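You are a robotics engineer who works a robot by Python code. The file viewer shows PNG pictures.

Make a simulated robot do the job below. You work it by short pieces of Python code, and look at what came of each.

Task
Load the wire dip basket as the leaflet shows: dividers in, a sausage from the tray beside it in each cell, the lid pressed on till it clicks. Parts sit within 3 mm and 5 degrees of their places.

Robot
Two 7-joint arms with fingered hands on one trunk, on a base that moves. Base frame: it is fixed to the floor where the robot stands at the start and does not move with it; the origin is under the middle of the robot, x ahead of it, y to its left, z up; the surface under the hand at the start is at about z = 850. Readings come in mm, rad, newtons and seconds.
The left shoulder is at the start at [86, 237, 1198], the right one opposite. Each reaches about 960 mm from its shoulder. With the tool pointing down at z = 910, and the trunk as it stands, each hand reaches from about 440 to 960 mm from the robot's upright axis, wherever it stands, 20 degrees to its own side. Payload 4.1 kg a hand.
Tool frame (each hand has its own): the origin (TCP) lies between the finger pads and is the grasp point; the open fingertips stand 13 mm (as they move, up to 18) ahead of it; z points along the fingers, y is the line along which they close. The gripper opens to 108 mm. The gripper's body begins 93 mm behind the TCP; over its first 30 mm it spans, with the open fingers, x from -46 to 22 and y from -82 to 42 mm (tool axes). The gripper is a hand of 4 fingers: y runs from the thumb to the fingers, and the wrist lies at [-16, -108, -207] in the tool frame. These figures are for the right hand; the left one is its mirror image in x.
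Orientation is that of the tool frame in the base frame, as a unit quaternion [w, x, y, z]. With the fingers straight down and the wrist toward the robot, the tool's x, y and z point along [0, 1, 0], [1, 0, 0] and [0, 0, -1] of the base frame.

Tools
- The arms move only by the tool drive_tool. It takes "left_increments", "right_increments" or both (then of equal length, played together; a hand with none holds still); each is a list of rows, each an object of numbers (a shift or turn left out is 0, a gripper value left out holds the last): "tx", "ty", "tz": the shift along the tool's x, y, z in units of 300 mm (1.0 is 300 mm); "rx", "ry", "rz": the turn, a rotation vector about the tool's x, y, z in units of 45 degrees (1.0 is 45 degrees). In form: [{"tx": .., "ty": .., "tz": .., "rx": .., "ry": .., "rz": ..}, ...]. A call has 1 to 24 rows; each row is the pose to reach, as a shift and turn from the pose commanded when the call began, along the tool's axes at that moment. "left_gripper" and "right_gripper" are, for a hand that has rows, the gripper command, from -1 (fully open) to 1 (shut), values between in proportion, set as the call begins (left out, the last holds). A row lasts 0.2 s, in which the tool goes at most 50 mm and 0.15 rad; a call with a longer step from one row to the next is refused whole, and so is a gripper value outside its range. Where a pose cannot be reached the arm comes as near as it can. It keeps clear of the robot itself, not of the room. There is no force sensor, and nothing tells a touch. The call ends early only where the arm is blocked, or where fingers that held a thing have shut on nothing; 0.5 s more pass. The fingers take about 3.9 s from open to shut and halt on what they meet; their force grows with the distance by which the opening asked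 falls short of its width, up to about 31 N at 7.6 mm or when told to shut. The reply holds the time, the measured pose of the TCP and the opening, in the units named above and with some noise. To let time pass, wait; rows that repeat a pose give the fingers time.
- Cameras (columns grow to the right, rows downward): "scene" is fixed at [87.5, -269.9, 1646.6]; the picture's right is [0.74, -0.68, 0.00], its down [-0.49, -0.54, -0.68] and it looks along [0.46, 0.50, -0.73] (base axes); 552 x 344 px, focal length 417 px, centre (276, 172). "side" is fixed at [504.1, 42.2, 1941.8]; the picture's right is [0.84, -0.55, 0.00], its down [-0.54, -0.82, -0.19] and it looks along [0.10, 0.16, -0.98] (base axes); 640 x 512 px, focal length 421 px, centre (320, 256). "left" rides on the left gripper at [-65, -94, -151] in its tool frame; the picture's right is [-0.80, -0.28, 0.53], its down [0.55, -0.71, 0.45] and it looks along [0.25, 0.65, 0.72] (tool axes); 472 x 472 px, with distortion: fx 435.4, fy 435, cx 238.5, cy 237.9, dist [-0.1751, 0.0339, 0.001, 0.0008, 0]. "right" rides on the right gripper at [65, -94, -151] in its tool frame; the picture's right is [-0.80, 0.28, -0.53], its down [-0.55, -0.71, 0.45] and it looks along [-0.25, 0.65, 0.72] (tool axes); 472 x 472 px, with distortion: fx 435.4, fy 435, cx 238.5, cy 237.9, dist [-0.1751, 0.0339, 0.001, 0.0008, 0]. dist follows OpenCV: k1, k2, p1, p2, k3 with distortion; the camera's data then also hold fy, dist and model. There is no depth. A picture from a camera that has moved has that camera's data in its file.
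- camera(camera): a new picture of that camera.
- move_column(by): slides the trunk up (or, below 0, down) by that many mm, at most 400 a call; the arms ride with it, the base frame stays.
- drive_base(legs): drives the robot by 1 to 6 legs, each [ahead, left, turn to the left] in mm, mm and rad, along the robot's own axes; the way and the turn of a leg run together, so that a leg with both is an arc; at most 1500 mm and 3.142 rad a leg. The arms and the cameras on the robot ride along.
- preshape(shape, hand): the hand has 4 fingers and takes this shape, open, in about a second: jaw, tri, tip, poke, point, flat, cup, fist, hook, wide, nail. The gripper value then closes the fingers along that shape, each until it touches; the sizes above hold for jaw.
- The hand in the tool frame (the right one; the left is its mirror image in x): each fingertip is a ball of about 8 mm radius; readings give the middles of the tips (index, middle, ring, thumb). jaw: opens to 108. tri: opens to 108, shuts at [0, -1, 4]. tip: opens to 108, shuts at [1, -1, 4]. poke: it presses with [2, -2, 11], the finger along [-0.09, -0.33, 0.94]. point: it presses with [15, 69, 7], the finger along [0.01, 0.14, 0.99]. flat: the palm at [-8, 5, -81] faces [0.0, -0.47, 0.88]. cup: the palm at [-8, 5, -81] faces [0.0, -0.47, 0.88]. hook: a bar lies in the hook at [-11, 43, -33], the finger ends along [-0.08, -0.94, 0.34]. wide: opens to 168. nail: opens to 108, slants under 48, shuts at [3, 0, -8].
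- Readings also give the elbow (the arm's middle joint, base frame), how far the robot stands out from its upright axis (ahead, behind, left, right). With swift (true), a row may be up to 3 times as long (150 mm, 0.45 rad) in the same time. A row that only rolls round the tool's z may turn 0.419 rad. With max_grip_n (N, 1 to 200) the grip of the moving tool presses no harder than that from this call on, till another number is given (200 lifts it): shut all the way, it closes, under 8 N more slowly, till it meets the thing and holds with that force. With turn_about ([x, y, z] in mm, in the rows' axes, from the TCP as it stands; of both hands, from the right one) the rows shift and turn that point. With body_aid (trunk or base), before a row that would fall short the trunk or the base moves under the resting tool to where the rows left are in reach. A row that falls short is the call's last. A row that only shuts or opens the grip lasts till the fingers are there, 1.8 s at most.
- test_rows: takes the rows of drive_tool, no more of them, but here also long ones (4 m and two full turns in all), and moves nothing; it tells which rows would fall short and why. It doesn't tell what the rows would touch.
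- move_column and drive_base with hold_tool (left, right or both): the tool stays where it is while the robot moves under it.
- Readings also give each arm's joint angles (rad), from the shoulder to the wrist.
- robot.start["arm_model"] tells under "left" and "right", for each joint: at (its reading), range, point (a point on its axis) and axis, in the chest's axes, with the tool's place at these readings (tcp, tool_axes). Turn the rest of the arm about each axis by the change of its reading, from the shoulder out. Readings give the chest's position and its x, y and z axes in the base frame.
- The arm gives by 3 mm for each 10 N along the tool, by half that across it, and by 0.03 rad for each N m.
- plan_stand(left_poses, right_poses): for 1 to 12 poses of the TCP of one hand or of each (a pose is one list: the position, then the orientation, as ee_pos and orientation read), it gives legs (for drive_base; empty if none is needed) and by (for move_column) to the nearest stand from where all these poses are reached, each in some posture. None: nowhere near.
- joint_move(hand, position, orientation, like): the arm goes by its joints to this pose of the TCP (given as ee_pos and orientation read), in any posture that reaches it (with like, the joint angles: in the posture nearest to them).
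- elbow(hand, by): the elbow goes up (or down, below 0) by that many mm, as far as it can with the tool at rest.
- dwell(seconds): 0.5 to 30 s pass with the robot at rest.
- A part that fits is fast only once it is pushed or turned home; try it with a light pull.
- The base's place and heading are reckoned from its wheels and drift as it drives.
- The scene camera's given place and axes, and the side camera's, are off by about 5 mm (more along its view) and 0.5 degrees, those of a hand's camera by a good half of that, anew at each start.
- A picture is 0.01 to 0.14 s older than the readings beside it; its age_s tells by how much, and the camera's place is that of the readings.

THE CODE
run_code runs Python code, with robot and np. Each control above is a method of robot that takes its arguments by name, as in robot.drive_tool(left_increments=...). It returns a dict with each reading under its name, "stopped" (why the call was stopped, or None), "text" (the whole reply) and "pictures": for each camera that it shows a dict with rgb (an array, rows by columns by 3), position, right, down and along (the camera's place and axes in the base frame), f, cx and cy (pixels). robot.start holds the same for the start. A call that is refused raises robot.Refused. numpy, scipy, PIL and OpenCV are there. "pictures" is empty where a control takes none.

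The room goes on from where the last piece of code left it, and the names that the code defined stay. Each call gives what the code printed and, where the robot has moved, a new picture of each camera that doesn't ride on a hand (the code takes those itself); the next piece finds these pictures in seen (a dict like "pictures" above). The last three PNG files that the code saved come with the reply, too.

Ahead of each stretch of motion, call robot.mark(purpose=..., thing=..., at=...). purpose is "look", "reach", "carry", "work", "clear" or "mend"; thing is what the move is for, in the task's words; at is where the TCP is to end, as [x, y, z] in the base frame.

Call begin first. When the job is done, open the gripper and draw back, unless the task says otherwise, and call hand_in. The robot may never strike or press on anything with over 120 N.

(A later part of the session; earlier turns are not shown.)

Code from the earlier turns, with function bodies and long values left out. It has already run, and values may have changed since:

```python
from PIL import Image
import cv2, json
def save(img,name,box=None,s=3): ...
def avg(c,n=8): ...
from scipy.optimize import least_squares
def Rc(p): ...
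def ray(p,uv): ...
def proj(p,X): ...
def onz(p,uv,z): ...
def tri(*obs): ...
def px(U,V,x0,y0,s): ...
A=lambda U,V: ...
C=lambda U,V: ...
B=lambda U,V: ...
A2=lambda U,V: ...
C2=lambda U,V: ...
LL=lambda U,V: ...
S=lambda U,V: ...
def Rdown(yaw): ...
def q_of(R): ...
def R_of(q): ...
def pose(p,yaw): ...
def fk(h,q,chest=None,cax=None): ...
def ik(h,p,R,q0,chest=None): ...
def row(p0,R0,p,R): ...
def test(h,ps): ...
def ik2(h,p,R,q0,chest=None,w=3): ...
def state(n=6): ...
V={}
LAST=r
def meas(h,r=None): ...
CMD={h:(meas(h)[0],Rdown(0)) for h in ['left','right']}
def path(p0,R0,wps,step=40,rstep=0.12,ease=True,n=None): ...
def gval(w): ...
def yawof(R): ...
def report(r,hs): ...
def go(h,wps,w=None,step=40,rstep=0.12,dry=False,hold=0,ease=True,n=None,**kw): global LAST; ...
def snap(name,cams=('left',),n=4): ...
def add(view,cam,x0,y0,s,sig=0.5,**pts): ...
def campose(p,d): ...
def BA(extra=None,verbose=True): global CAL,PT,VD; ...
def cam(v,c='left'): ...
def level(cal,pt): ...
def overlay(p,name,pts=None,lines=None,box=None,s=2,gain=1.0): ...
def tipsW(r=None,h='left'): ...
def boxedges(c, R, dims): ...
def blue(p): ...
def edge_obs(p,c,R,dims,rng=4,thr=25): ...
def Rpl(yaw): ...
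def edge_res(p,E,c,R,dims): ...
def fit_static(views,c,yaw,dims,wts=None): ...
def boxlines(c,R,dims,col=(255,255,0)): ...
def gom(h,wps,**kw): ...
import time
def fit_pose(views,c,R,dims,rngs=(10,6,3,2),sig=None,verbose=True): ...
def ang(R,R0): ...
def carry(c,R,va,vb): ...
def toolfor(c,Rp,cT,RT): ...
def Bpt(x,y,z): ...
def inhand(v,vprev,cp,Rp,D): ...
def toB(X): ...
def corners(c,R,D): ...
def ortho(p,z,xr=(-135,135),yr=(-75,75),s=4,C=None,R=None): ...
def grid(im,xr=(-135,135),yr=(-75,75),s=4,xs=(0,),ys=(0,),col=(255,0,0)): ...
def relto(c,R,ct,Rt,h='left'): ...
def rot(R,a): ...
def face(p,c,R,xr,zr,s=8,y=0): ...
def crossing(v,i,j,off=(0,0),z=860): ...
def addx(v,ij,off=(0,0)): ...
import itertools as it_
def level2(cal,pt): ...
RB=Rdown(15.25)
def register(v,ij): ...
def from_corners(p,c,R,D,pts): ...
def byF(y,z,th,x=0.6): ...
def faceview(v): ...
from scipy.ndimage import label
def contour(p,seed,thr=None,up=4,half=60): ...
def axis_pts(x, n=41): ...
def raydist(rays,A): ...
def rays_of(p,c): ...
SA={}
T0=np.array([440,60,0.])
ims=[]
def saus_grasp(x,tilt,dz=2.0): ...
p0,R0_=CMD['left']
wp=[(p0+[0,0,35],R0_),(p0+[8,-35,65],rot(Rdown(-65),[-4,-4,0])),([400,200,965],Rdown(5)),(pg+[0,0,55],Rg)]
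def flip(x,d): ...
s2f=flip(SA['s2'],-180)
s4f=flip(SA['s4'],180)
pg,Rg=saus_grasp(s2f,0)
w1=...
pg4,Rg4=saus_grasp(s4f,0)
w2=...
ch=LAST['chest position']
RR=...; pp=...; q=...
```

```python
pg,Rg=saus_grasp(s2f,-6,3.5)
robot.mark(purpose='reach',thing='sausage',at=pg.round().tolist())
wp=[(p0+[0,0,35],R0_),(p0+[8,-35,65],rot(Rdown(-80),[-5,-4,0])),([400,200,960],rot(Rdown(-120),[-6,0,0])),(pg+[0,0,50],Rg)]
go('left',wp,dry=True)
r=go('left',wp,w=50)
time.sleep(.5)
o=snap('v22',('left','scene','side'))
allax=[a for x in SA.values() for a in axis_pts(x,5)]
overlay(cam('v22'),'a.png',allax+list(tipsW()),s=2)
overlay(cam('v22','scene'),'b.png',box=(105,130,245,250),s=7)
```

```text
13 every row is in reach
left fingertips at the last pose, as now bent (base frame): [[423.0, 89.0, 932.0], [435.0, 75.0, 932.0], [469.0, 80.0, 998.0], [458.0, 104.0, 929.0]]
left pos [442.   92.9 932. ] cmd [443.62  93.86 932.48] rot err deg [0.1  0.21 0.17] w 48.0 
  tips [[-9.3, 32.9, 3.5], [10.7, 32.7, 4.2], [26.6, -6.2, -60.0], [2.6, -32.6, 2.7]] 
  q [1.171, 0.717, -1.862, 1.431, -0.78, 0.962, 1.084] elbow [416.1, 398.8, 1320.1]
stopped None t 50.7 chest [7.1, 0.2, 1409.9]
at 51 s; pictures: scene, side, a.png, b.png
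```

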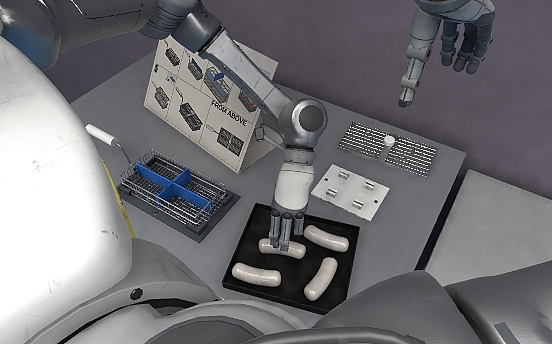

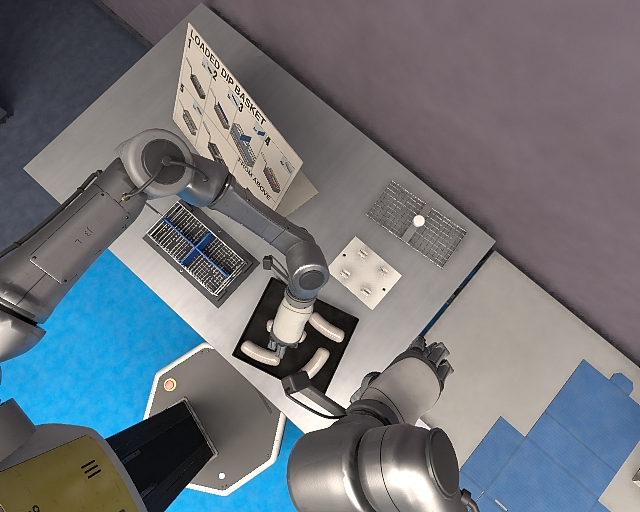

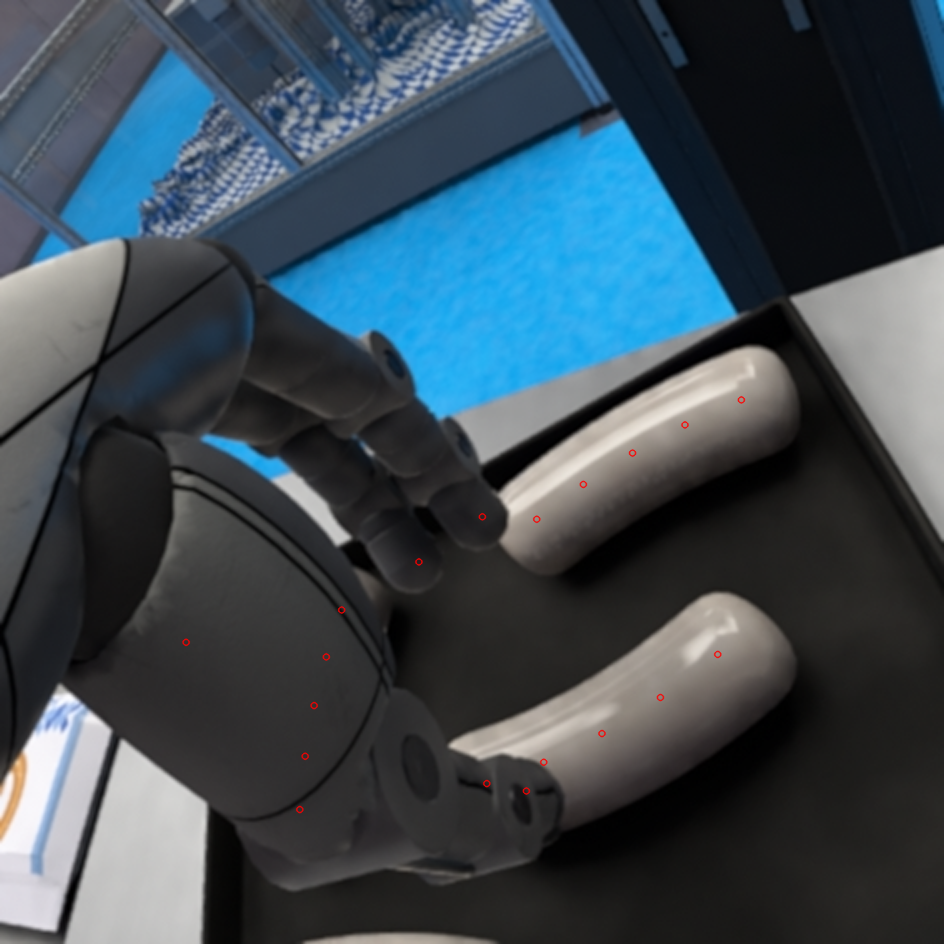

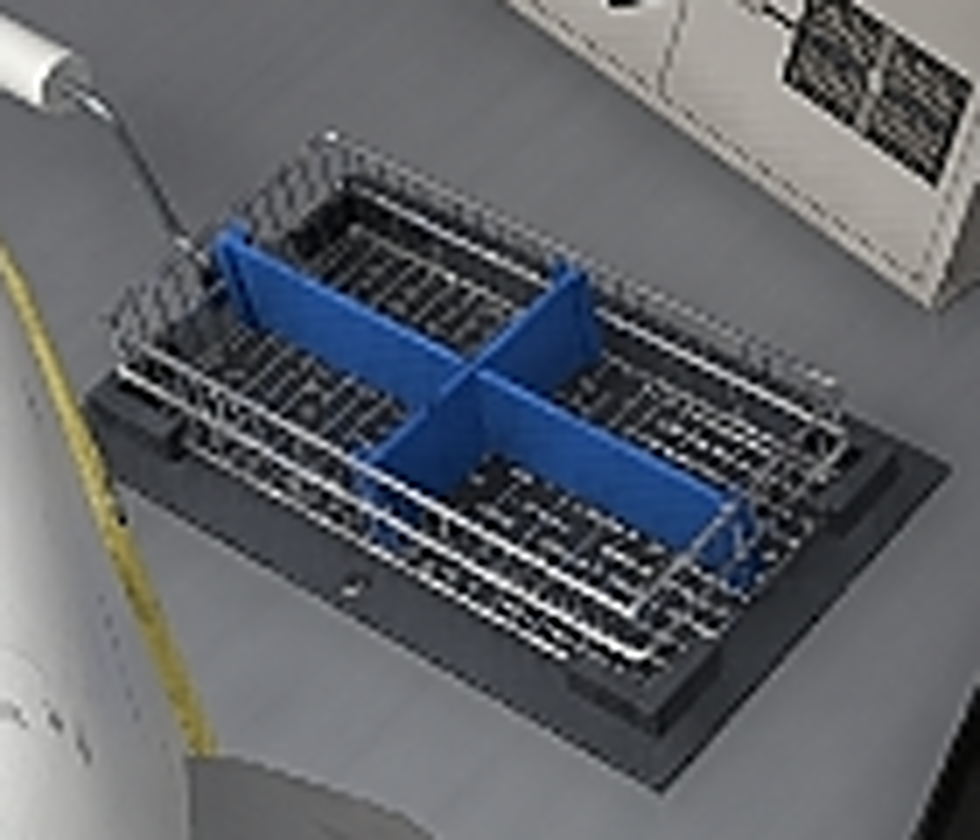

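```python
def fit_saus(x0,views,fixshape=False,verbose=True,seeds=None):
    rs=[rays_of(p,contour(p,axis_pts(x0,5)[1],thr,half=150 if 'dist' in p else 45)) for p,thr in views]
    def f(x):
        r=[(raydist(r_,axis_pts(x))-x[6])*(2 if 'dist' in p else 1) for r_,(p,_) in zip(rs,views)]
        return np.concatenate(r+[(x[4:]-x0[4:])*(30 if fixshape else 0)])
    s=least_squares(f,x0,loss='cauchy',f_scale=1.5)
    if verbose: print(s.x,'mad',np.median(abs(s.fun)).round(2))
    return s.x
for k in['s1','s2']: SA[k]=fit_saus(SA[k] if k=='s1' else s2f,[(cam('v1','scene'),90),(cam('v1','side'),90),(cam('v16'),60),(cam('v22'),55)])
pg,Rg=saus_grasp(SA['s2'],-6,3.5); pg[2]+=SA['s2'][2]-875.5; print(pg)
assert np.linalg.norm(pg[:2]-CMD['left'][0][:2])<4 and 879<pg[2]<885
r=go('left',[(pg,Rg)],w=42,step=18)
r=go('left',[],w=0,max_grip_n=6)
time.sleep(.5)
o=snap('v23',('left','scene','side'))
overlay(cam('v23'),'a.png',list(axis_pts(SA['s2'],5))+list(tipsW()),s=2)
```

```text
[359.15  80.41 876.58  34.3   37.56  -4.06  14.76] mad 0.85
[ 440.34   91.46  876.26 -142.11   37.24   -3.67   15.04] mad 0.82
[443.52  93.94 883.24]
left pos [443.4  91.  883.9] cmd [443.52  93.94 883.24] rot err deg [-0.05  0.16  0.06] w 40.5 
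  tips [[-9.3, 28.0, 4.7], [9.5, 28.6, 3.7], [27.1, -7.6, -59.8], [2.6, -28.6, 3.6]] 
  q [1.096, 0.649, -1.868, 1.302, -0.777, 0.963, 1.011] elbow [415.8, 383.4, 1286.5]
stopped None t 52.2 chest [7.1, 0.2, 1409.9]
left pos [443.3  91.1 883.8] cmd [443.52  93.94 883.24] rot err deg [0.1  0.21 0.05] w 26.5 
  tips [[-8.8, 21.5, 3.2], [9.0, 21.5, 4.3], [26.6, -7.1, -64.4], [1.1, -20.3, 3.5]] 
  q [1.096, 0.649, -1.868, 1.302, -0.778, 0.963, 1.011] elbow [415.8, 383.4, 1286.5]
stopped None t 53.7 chest [7.2, 0.2, 1409.9]
at 54 s; pictures: scene, side, a.png
```

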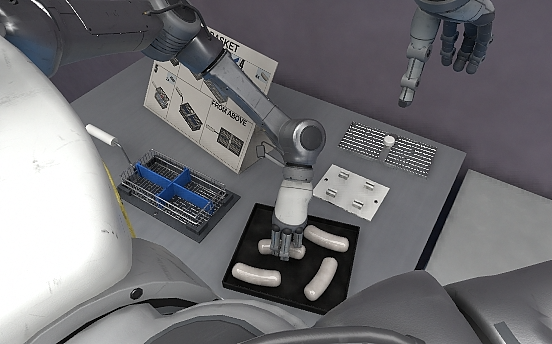

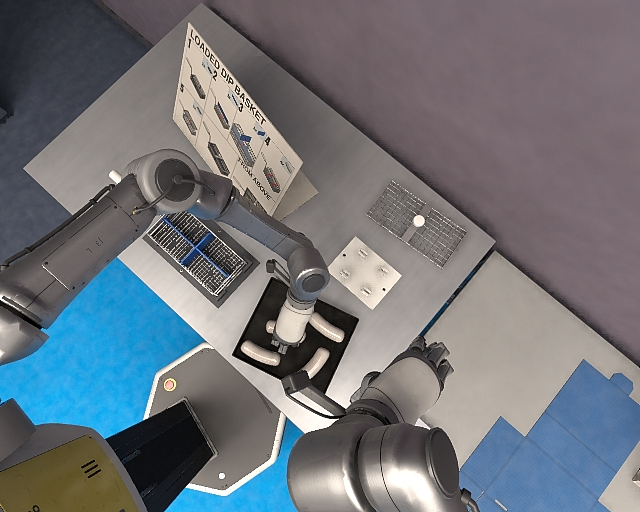

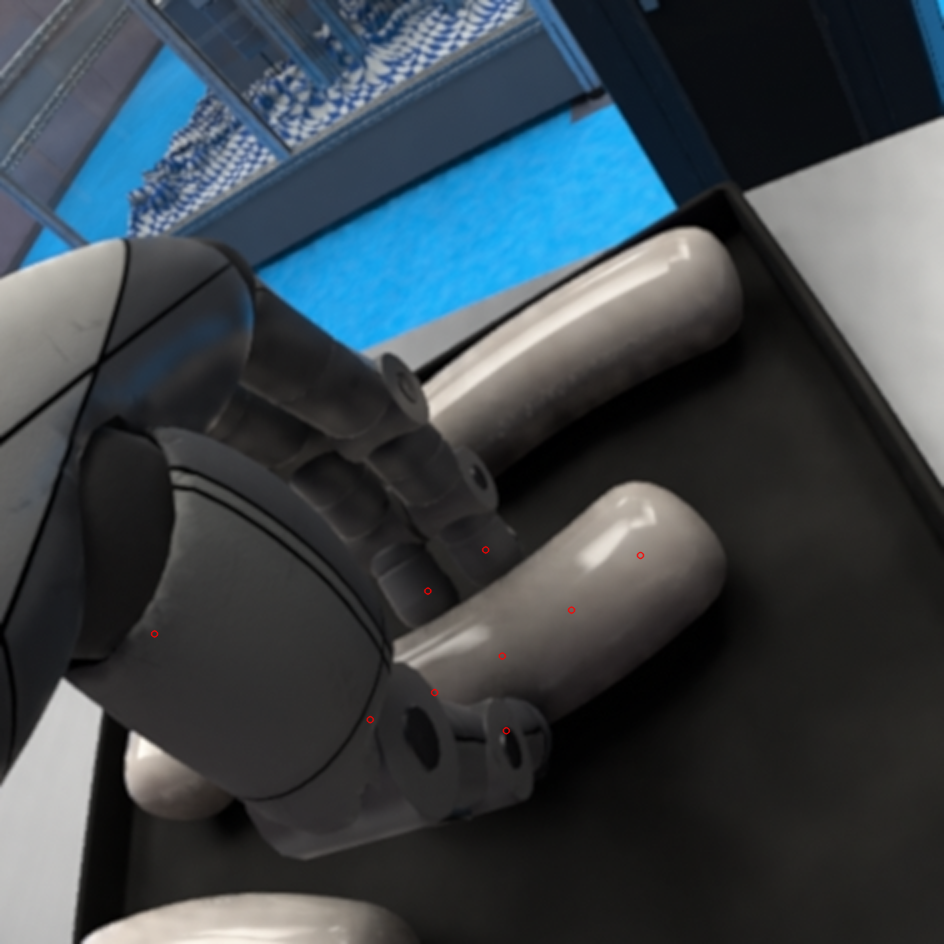

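```python
robot.mark(purpose='carry',thing='sausage',at=Bpt(59,25,917).round().tolist())
p0,R0_=CMD['left']
r=go('left',[(p0+[0,0,25],R0_),(p0+[0,8,62],rot(Rdown(-130),[-6,0,0]))],step=18)
time.sleep(.5)
o=snap('v24',('left','scene','side'))
def mv(X,va,vb):
    a,b=cam(va),cam(vb); M=Rc(b)@Rc(a).T; return b['position']+(np.array(X)-a['position'])@M.T
overlay(cam('v24'),'a.png',list(mv(axis_pts(SA['s2'],5),'v23','v24')),s=2)
Rp=rot(RB,[-6,0,0])
wp=[([432,160,960],rot(Rdown(-85),[-6,0,0])),([405,290,962],rot(Rdown(-25),[-6,0,0])),(Bpt(45,24,957),rot(Rdown(12),[-6,0,0])),(Bpt(59,24.5,945),Rp)]
go('left',wp,dry=True,rstep=.135);
```

```text
left pos [441.8 100.4 946.1] cmd [443.52 101.94 945.24] rot err deg [ 0.06  0.11 -0.07] w 26.5 
  tips [[-9.2, 20.6, 3.7], [9.0, 21.5, 4.3], [27.2, -5.1, -70.9], [1.1, -20.3, 3.5]] 
  q [1.166, 0.815, -1.862, 1.548, -0.752, 0.81, 1.206] elbow [405.7, 433.5, 1332.4]
stopped None t 56.1 chest [6.7, 0.4, 1408.8]
21 every row is in reach
left fingertips at the last pose, as now bent (base frame): [[392.0, 452.0, 945.0], [388.0, 469.0, 945.0], [351.0, 478.0, 1016.0], [349.0, 450.0, 941.0]]
at 56 s; pictures: scene, side, a.png
```

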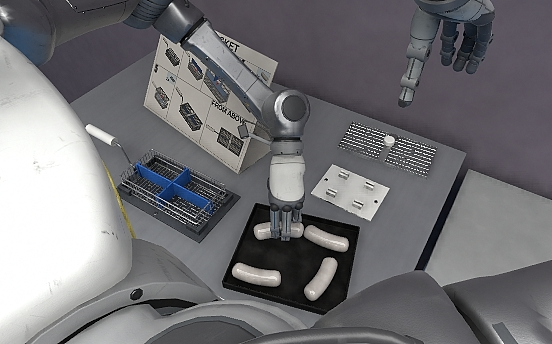

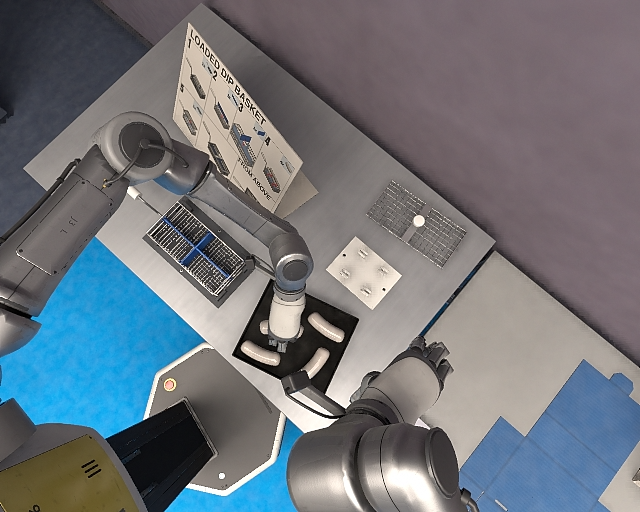

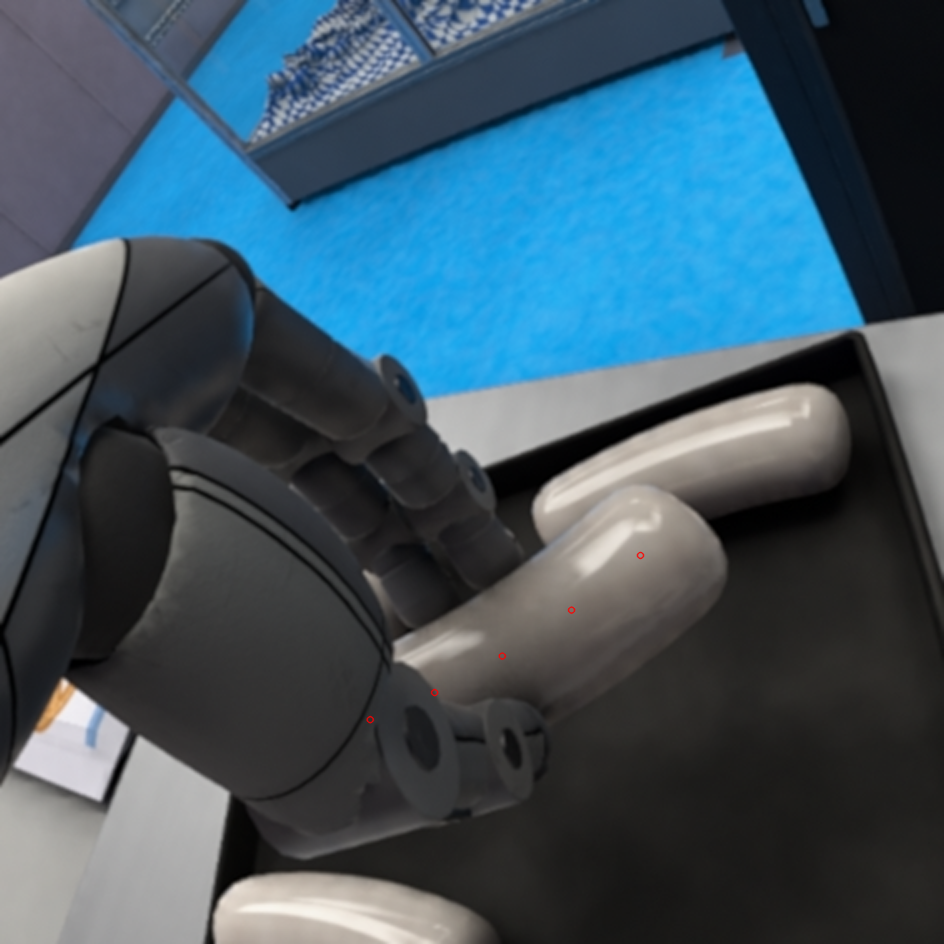

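```python
r=go('left',wp,rstep=.135)
time.sleep(.5)
o=snap('v25',('left','scene','side'))
A25=mv(axis_pts(SA['s2'],5),'v23','v25'); print([toB(a) for a in A25]); print([toB(t) for t in tipsW()])
overlay(cam('v25'),'a.png',list(A25),s=2)
overlay(cam('v25','scene'),'b.png',list(A25),box=(105,120,245,250),s=7)
overlay(cam('v25','side'),'c.png',list(A25),box=(130,185,270,315),s=7)
```

```text
left pos [368.3 454.  947.8] cmd [370.61 455.59 945.  ] rot err deg [-0.3  -0.09  0.03] w 27.1 
  tips [[-9.2, 20.6, 3.7], [9.0, 21.5, 4.3], [27.2, -5.1, -70.9], [1.1, -20.3, 3.5]] 
  q [0.574, 1.595, -1.887, 2.149, -0.588, -0.922, 2.426] elbow [143.7, 616.6, 1408.3]
stopped None t 60.8 chest [5.0, 1.7, 1410.6]
[array([ 18.94,  27.82, 940.62]), array([ 37.56,  25.07, 940.54]), array([ 56.18,  24.17, 940.46]), array([ 74.8 ,  25.09, 940.39]), array([ 93.41,  27.85, 940.31])]
[array([ 48.88,  42.74, 946.33]), array([ 67.08,  43.69, 945.72]), array([  85.66,    9.35, 1017.63]), array([ 59.14,   2.04, 942.19])]
at 61 s; pictures: scene, side, a.png, b.png, c.png
```

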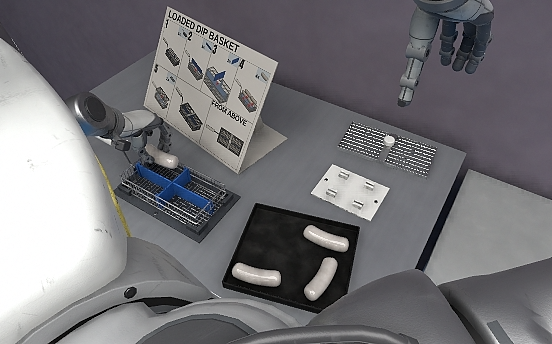

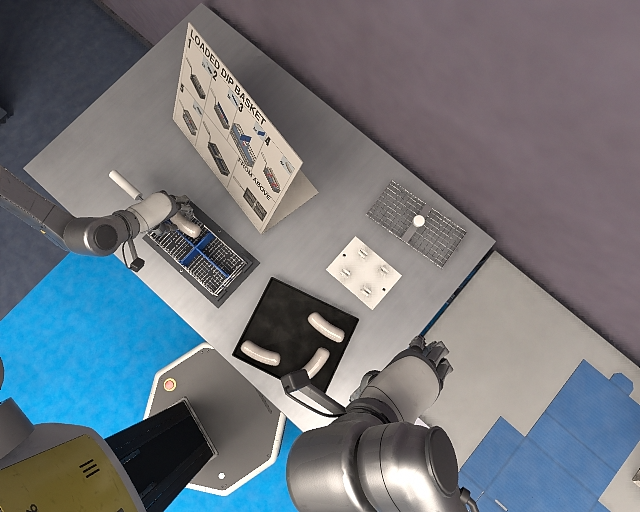

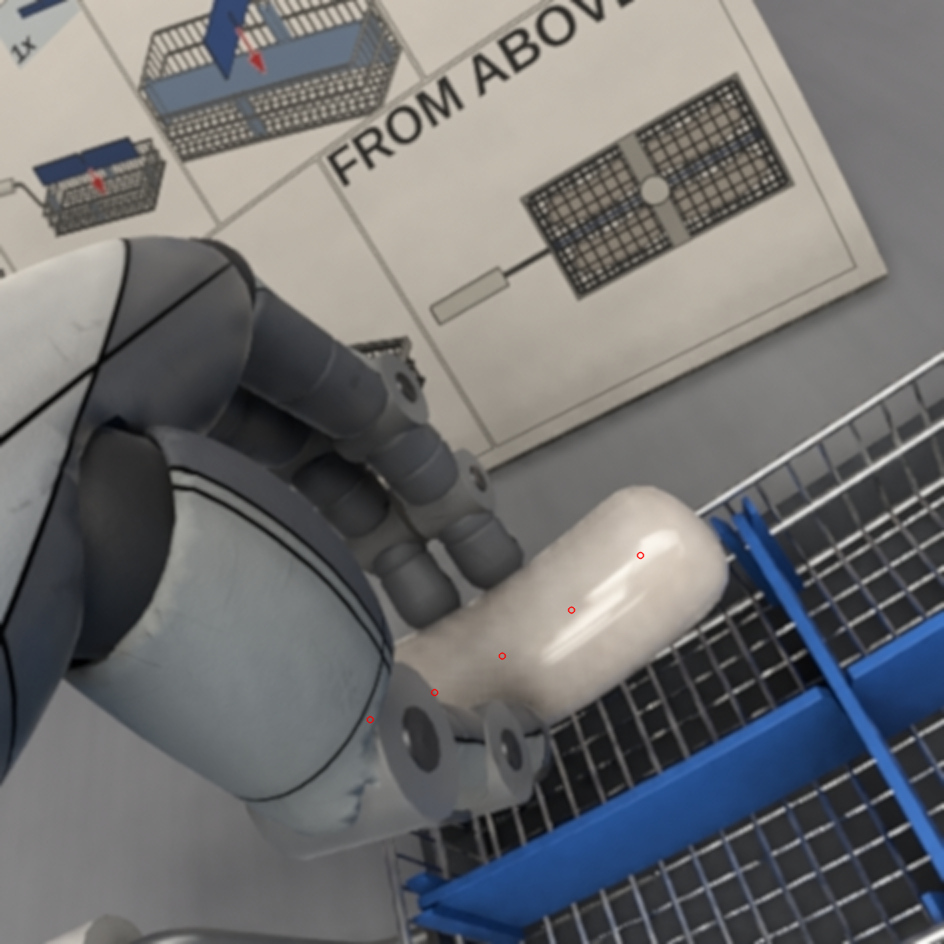

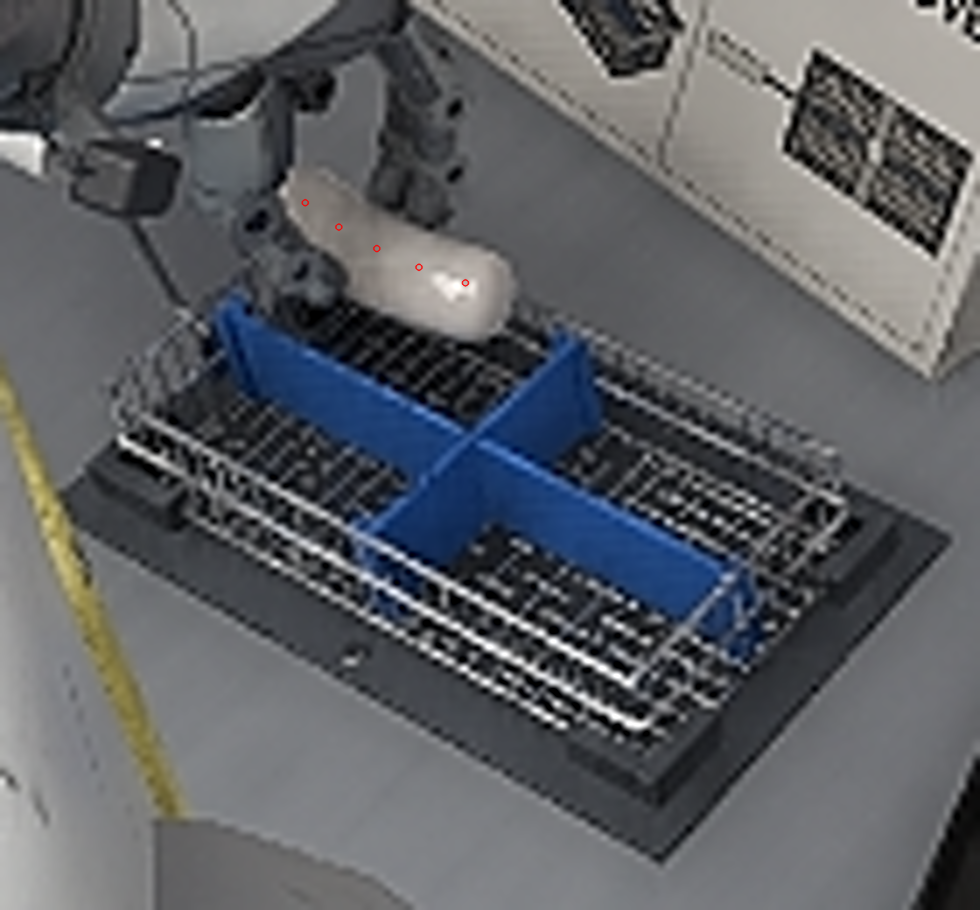

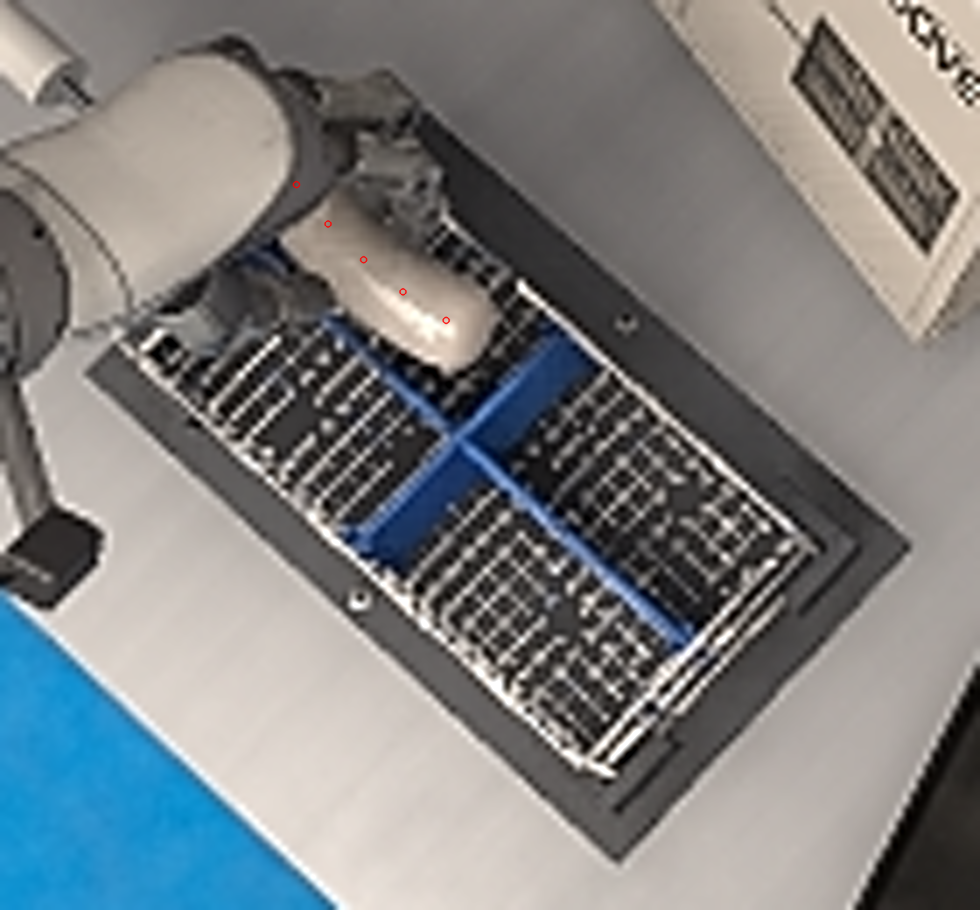

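```python
p0,R0_=CMD['left']
d=RB[:,0]*3.8+RB[:,1]*0.8
r=go('left',[(p0+d+[0,0,-12],R0_),(p0+d+[0,0,-29],R0_)],step=10)
time.sleep(.5)
o=snap('v26',('left','scene','side'))
A26=mv(axis_pts(SA['s2'],5),'v23','v26'); print([toB(a) for a in A26]); print([toB(t) for t in tipsW()])
overlay(cam('v26'),'a.png',list(A26),s=2)
Image.fromarray(np.vstack([grid(ortho(cam('v26',c),909),xs=(-118,0,118),ys=(-55,0,55)) for c in['side','scene']])).save('c.png')
```

```text
left pos [369.1 459.7 918.3] cmd [370.38 459.46 916.  ] rot err deg [-0.2  -0.16 -0.13] w 8.9 
  tips [[-8.4, 14.6, 4.9], [9.5, 12.1, 3.3], [27.5, -8.1, -60.5], [0.5, -13.2, 3.0]] 
  q [0.538, 1.534, -1.871, 2.059, -0.614, -0.911, 2.464] elbow [155.3, 617.6, 1385.0]
stopped stopped in row 5 (left hand): the held thing left the tool; the commanded pose is now the measured one t 62.8 chest [4.7, 1.5, 1410.6]
time: 62.8
left_ee_pos: [369.1, 459.7, 918.3]
left_orientation: [0.034, 0.607, 0.793, 0.041]
left_grip_width: 8.9
left_shape: tri
left_fingertips: [[-8.4, 14.6, 4.9], [9.5, 12.1, 3.3], [27.5, -8.1, -60.5], [0.5, -13.2, 3.0]]
left_joint angles: [0.538, 1.534, -1.871, 2.059, -0.614, -0.911, 2.464]
left_elbow: [155.3, 617.6, 1385.0]
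right_ee_pos: [560.2, -57.0, 1324.7]
right_orientation: [0.0, 0.707, 0.707, -0.002]
right_grip_width: 107.8
right_shape: jaw
right_fingertips: [[8.8, 61.9, 3.9], [-11.0, 62.3, 4.2], [-27.4, 61.9, -0.2], [-7.9, -61.1, 1.3]]
right_joint angles: [1.55, 0.862, -1.012, 1.955, -1.97, 1.672, -1.791]
right_elbow: [432.1, -401.7, 1496.0]
left joints allow a turn about the tool's z of: [0.698, -1.745]
trunk travel left (down, up): [-918.0, 22.0]
robot x, y, heading: [-0.7, 0.5, -0.001]
stands out: [641.0, 289.0, 693.0, 471.0]
chest position: [4.7, 1.5, 1410.6]
chest axes: [[1.0, 0.0, -0.0032], [0.0, 1.0, -0.0015], [0.0032, 0.0015, 1.0]]
stopped in row 5 (left hand): the held thing left the tool; the commanded pose is now the measured one
[array([ 24.39,  30.28, 910.43]), array([ 43.01,  27.56, 910.4 ]), array([ 61.63,  26.67, 910.38]), array([ 80.25,  27.62, 910.36]), array([ 98.86,  30.4 , 910.35])]
[array([ 54.92,  39.15, 915.01]), array([ 72.83,  36.53, 916.27]), array([ 91.14,   9.71, 977.48]), array([ 63.88,  11.32, 913.91])]
at 63 s; pictures: scene, side, a.png, c.png
```

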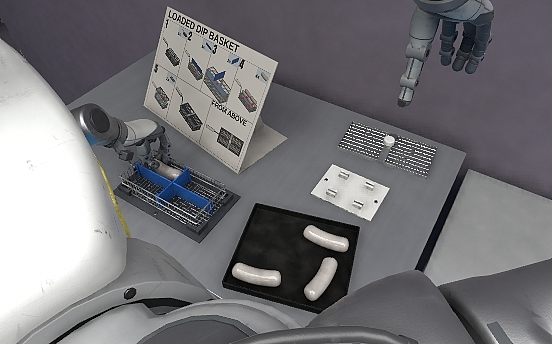

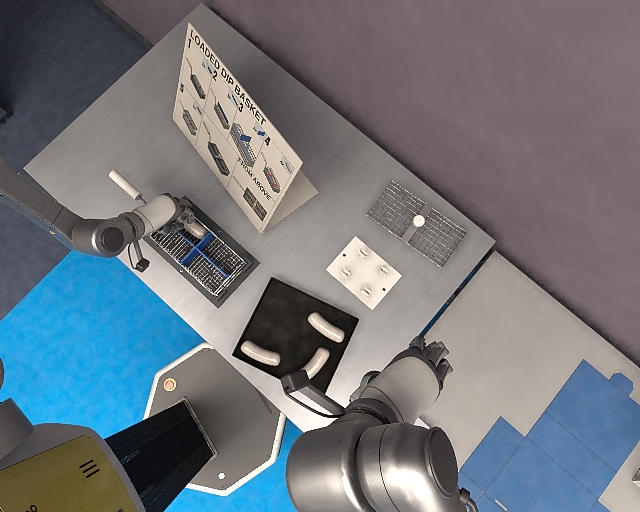

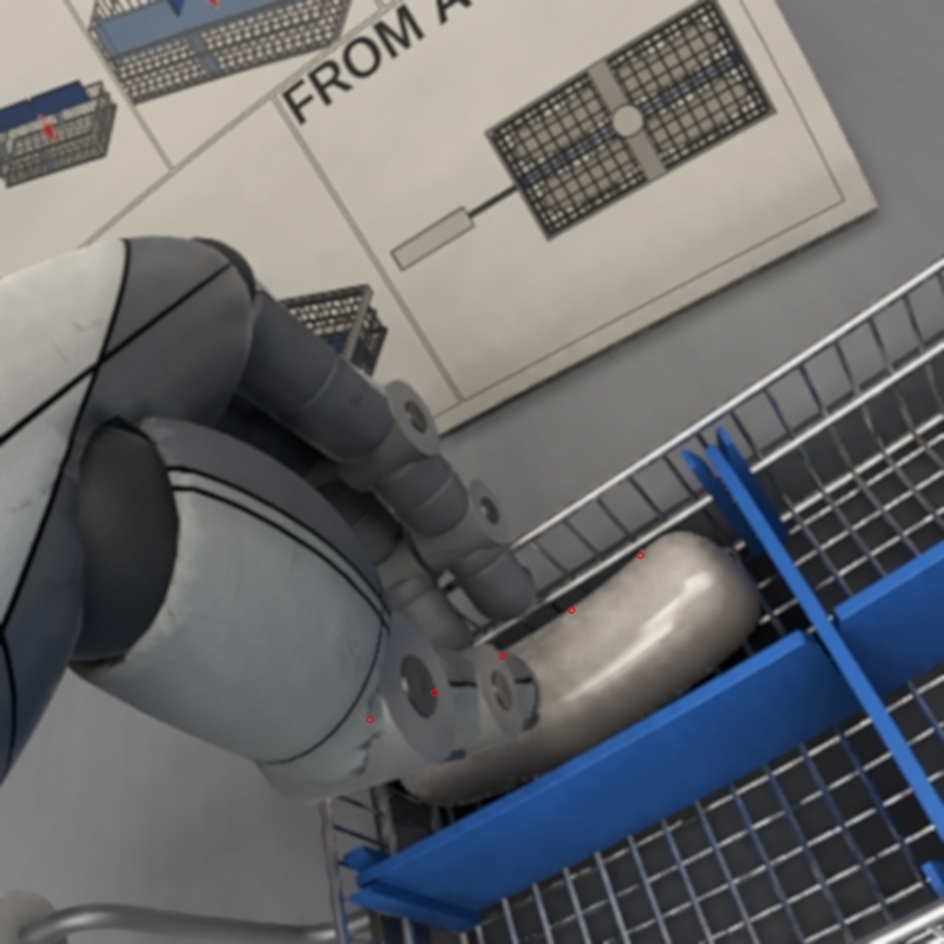

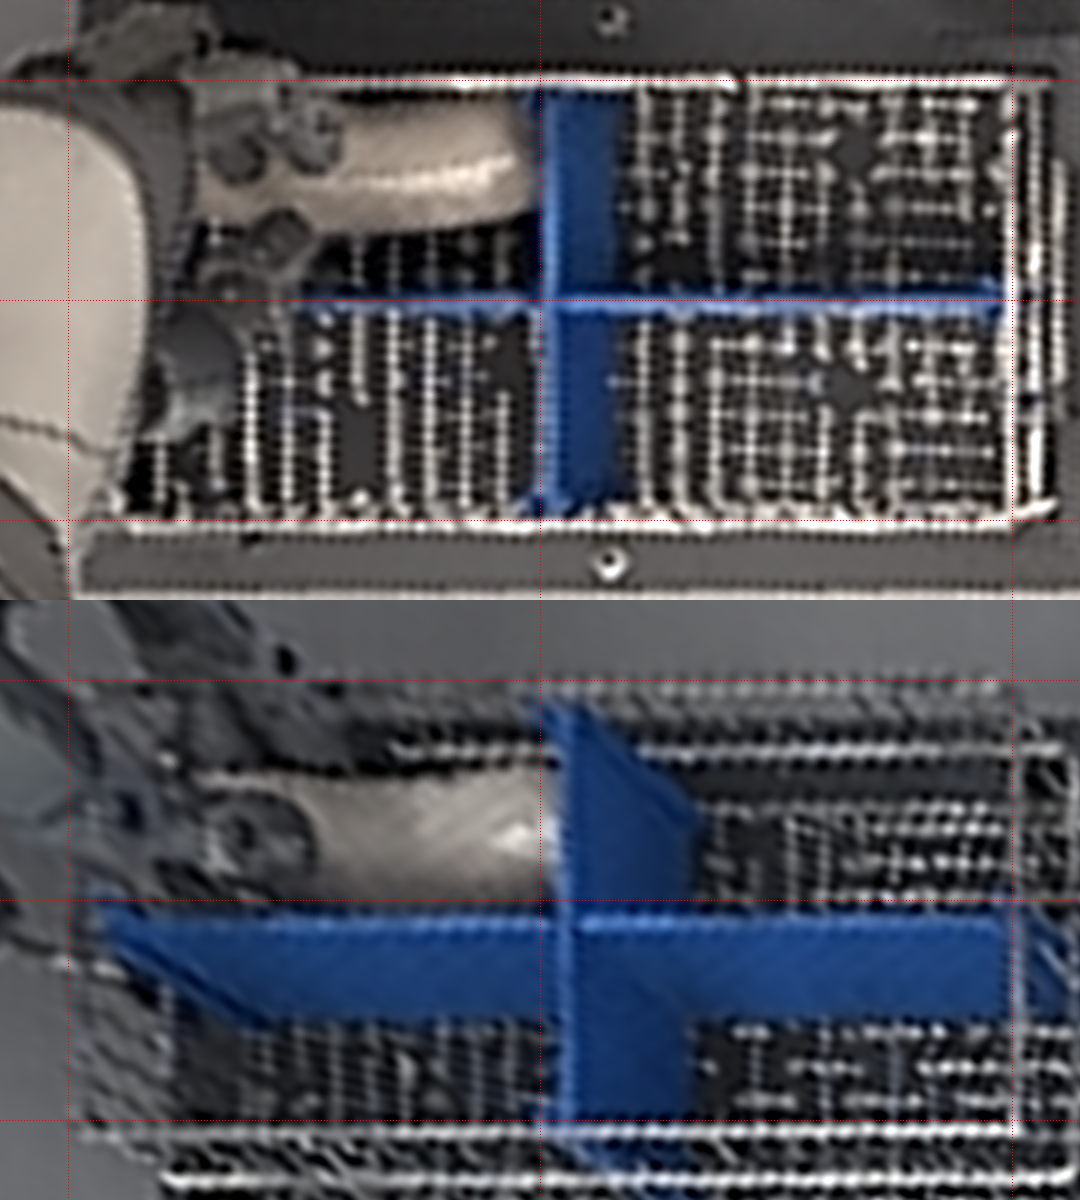

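```python
CMD['left']=meas('left')
register('v26',list(it_.product([3,5,7],[-2,-3,-4])))
pts_l=[(520,633),(560,612),(600,578),(630,552),(660,535),(690,533),(720,548),(745,572),(758,600),(752,632),(730,660),(700,685),(402,785),(420,800),(450,805)]
def fit_pts(x0,obs):
    rs=[rays_of(p,c) for p,c in obs]
    f=lambda x: np.concatenate([raydist(r_,axis_pts(x))-x[6] for r_ in rs]+[(x[4:]-x0[4:])*10,[(x[2]-x0[2])*1.0]])
    s=least_squares(f,x0,loss='soft_l1'); print('chord centre',toB(s.x[:3]),'yaw',s.x[3]-15.25,'mad',np.median(abs(s.fun))); return s.x
def from_ortho(p,z,uv,xr=(-135,135),yr=(-75,75),s=4): return [proj(p,Bpt(xr[1]-u/s,yr[1]-v/s,z)) for u,v in uv]
x0=np.r_[Bpt(59,33,876.5),15.25,36.5,-3.6,15.5]
x=fit_pts(x0,[(cam('v26'),np.array(pts_l)/2),(cam('v26','side'),from_ortho(cam('v26','side'),909,[(350,232),(420,230),(490,218),(370,107),(440,100),(480,98)]))])
overlay(cam('v26'),'a.png',list(axis_pts(x,5)),box=(150,200,472,472),s=3)
# slip while carrying
ims=[cv2.resize(V[v]['left']['rgb'][220:410,180:380],None,fx=2.2,fy=2.2,interpolation=cv2.INTER_CUBIC) for v in['v23','v24','v25']]
for im in ims: im[50,::2]=(255,0,0); im[::2,400]=(255,0,0)
Image.fromarray(np.hstack(ims)).save('b.png')
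```

```text
registered [ 0.25 -0.39 -0.26  0.    0.08 -0.55] rms 3.0767314927887948
chord centre [ 60.8   35.42 879.27] yaw 0.48039302919196203 mad 0.6550879751484615
at 63 s; pictures: a.png, b.png
```

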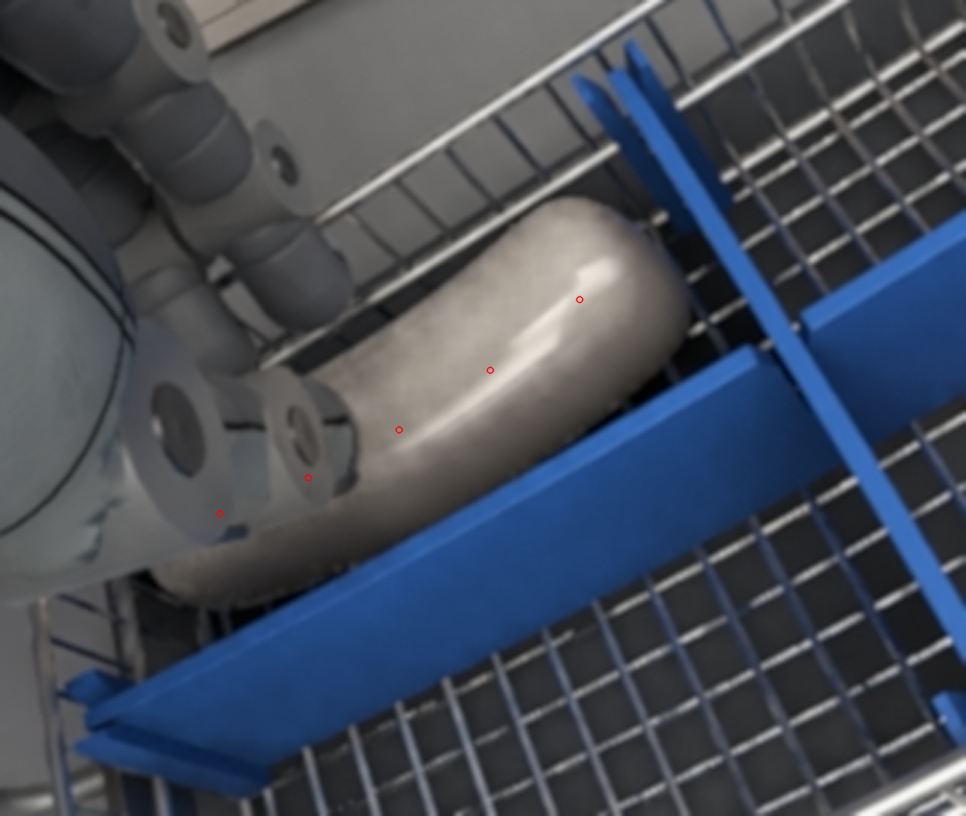

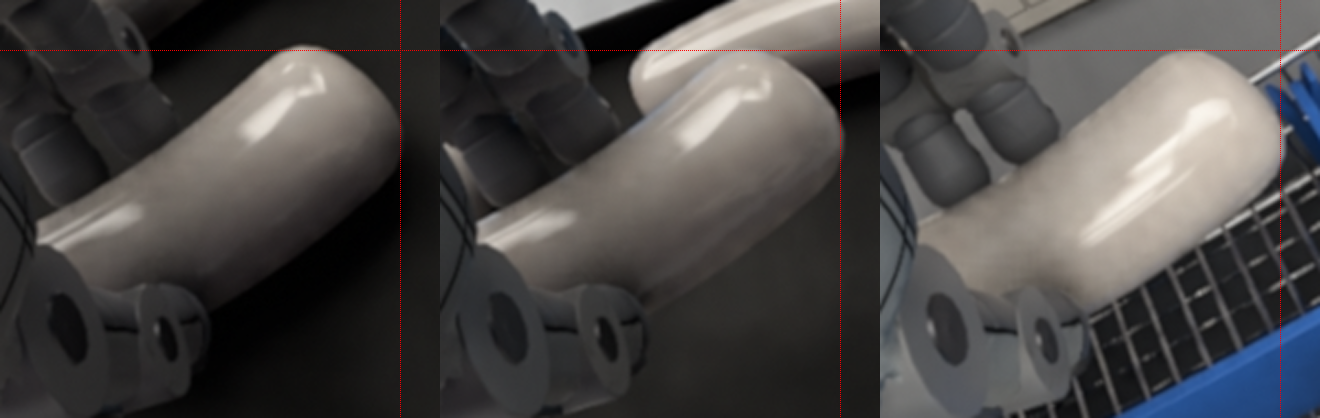

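```python
print(np.mean([np.array(V[v]['left']['tcp'][0])-V[v]['left']['cmd'][0] for v in ['v2','v3','v4','v6','v7','v8','v9','v14','v16','v17','v22','v23','v24','v25']],0))
OFF=np.array([1.1,0.9,-1.0])
pg,Rg=saus_grasp(SA['s3'],-6,0.5); pg=pg+OFF
robot.mark(purpose='reach',thing='sausage',at=pg.round().tolist())
p0,R0_=CMD['left']
wp=[(p0+[2,-8,28],R0_),(Bpt(-90,25,955),R0_),([480,120,950],Rg),(pg+[0,0,38],Rg),(pg,Rg)]
go('left',wp,dry=True,step=38)
r=go('left',wp,w=45,step=38)
time.sleep(.5)
o=snap('v27',('left','scene','side'))
overlay(cam('v27'),'a.png',list(axis_pts(SA['s3'],5))+list(tipsW()),s=2)
Image.fromarray(np.vstack([grid(ortho(cam('v27',c),877),xs=(-118,0,118),ys=(-55,0,55)) for c in['side','scene']])).save('c.png')
```

```text
[-1.03 -0.88  1.03]
16 every row is in reach
left fingertips at the last pose, as now bent (base frame): [[543.0, 39.0, 874.0], [534.0, 55.0, 875.0], [505.0, 63.0, 937.0], [521.0, 39.0, 874.0]]
left pos [527.8  42.4 876. ] cmd [526.95  43.99 878.48] rot err deg [0.15 0.09 0.02] w 43.0 
  tips [[-8.7, 31.1, 4.3], [9.6, 30.4, 4.2], [27.5, -8.1, -60.5], [3.2, -30.9, 2.3]] 
  q [0.833, 0.431, -1.703, 1.754, 0.129, -1.632, 2.189] elbow [368.9, 331.3, 1174.9]
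stopped None t 67.3 chest [5.8, -1.1, 1410.0]
at 67 s; pictures: scene, side, a.png, c.png
```

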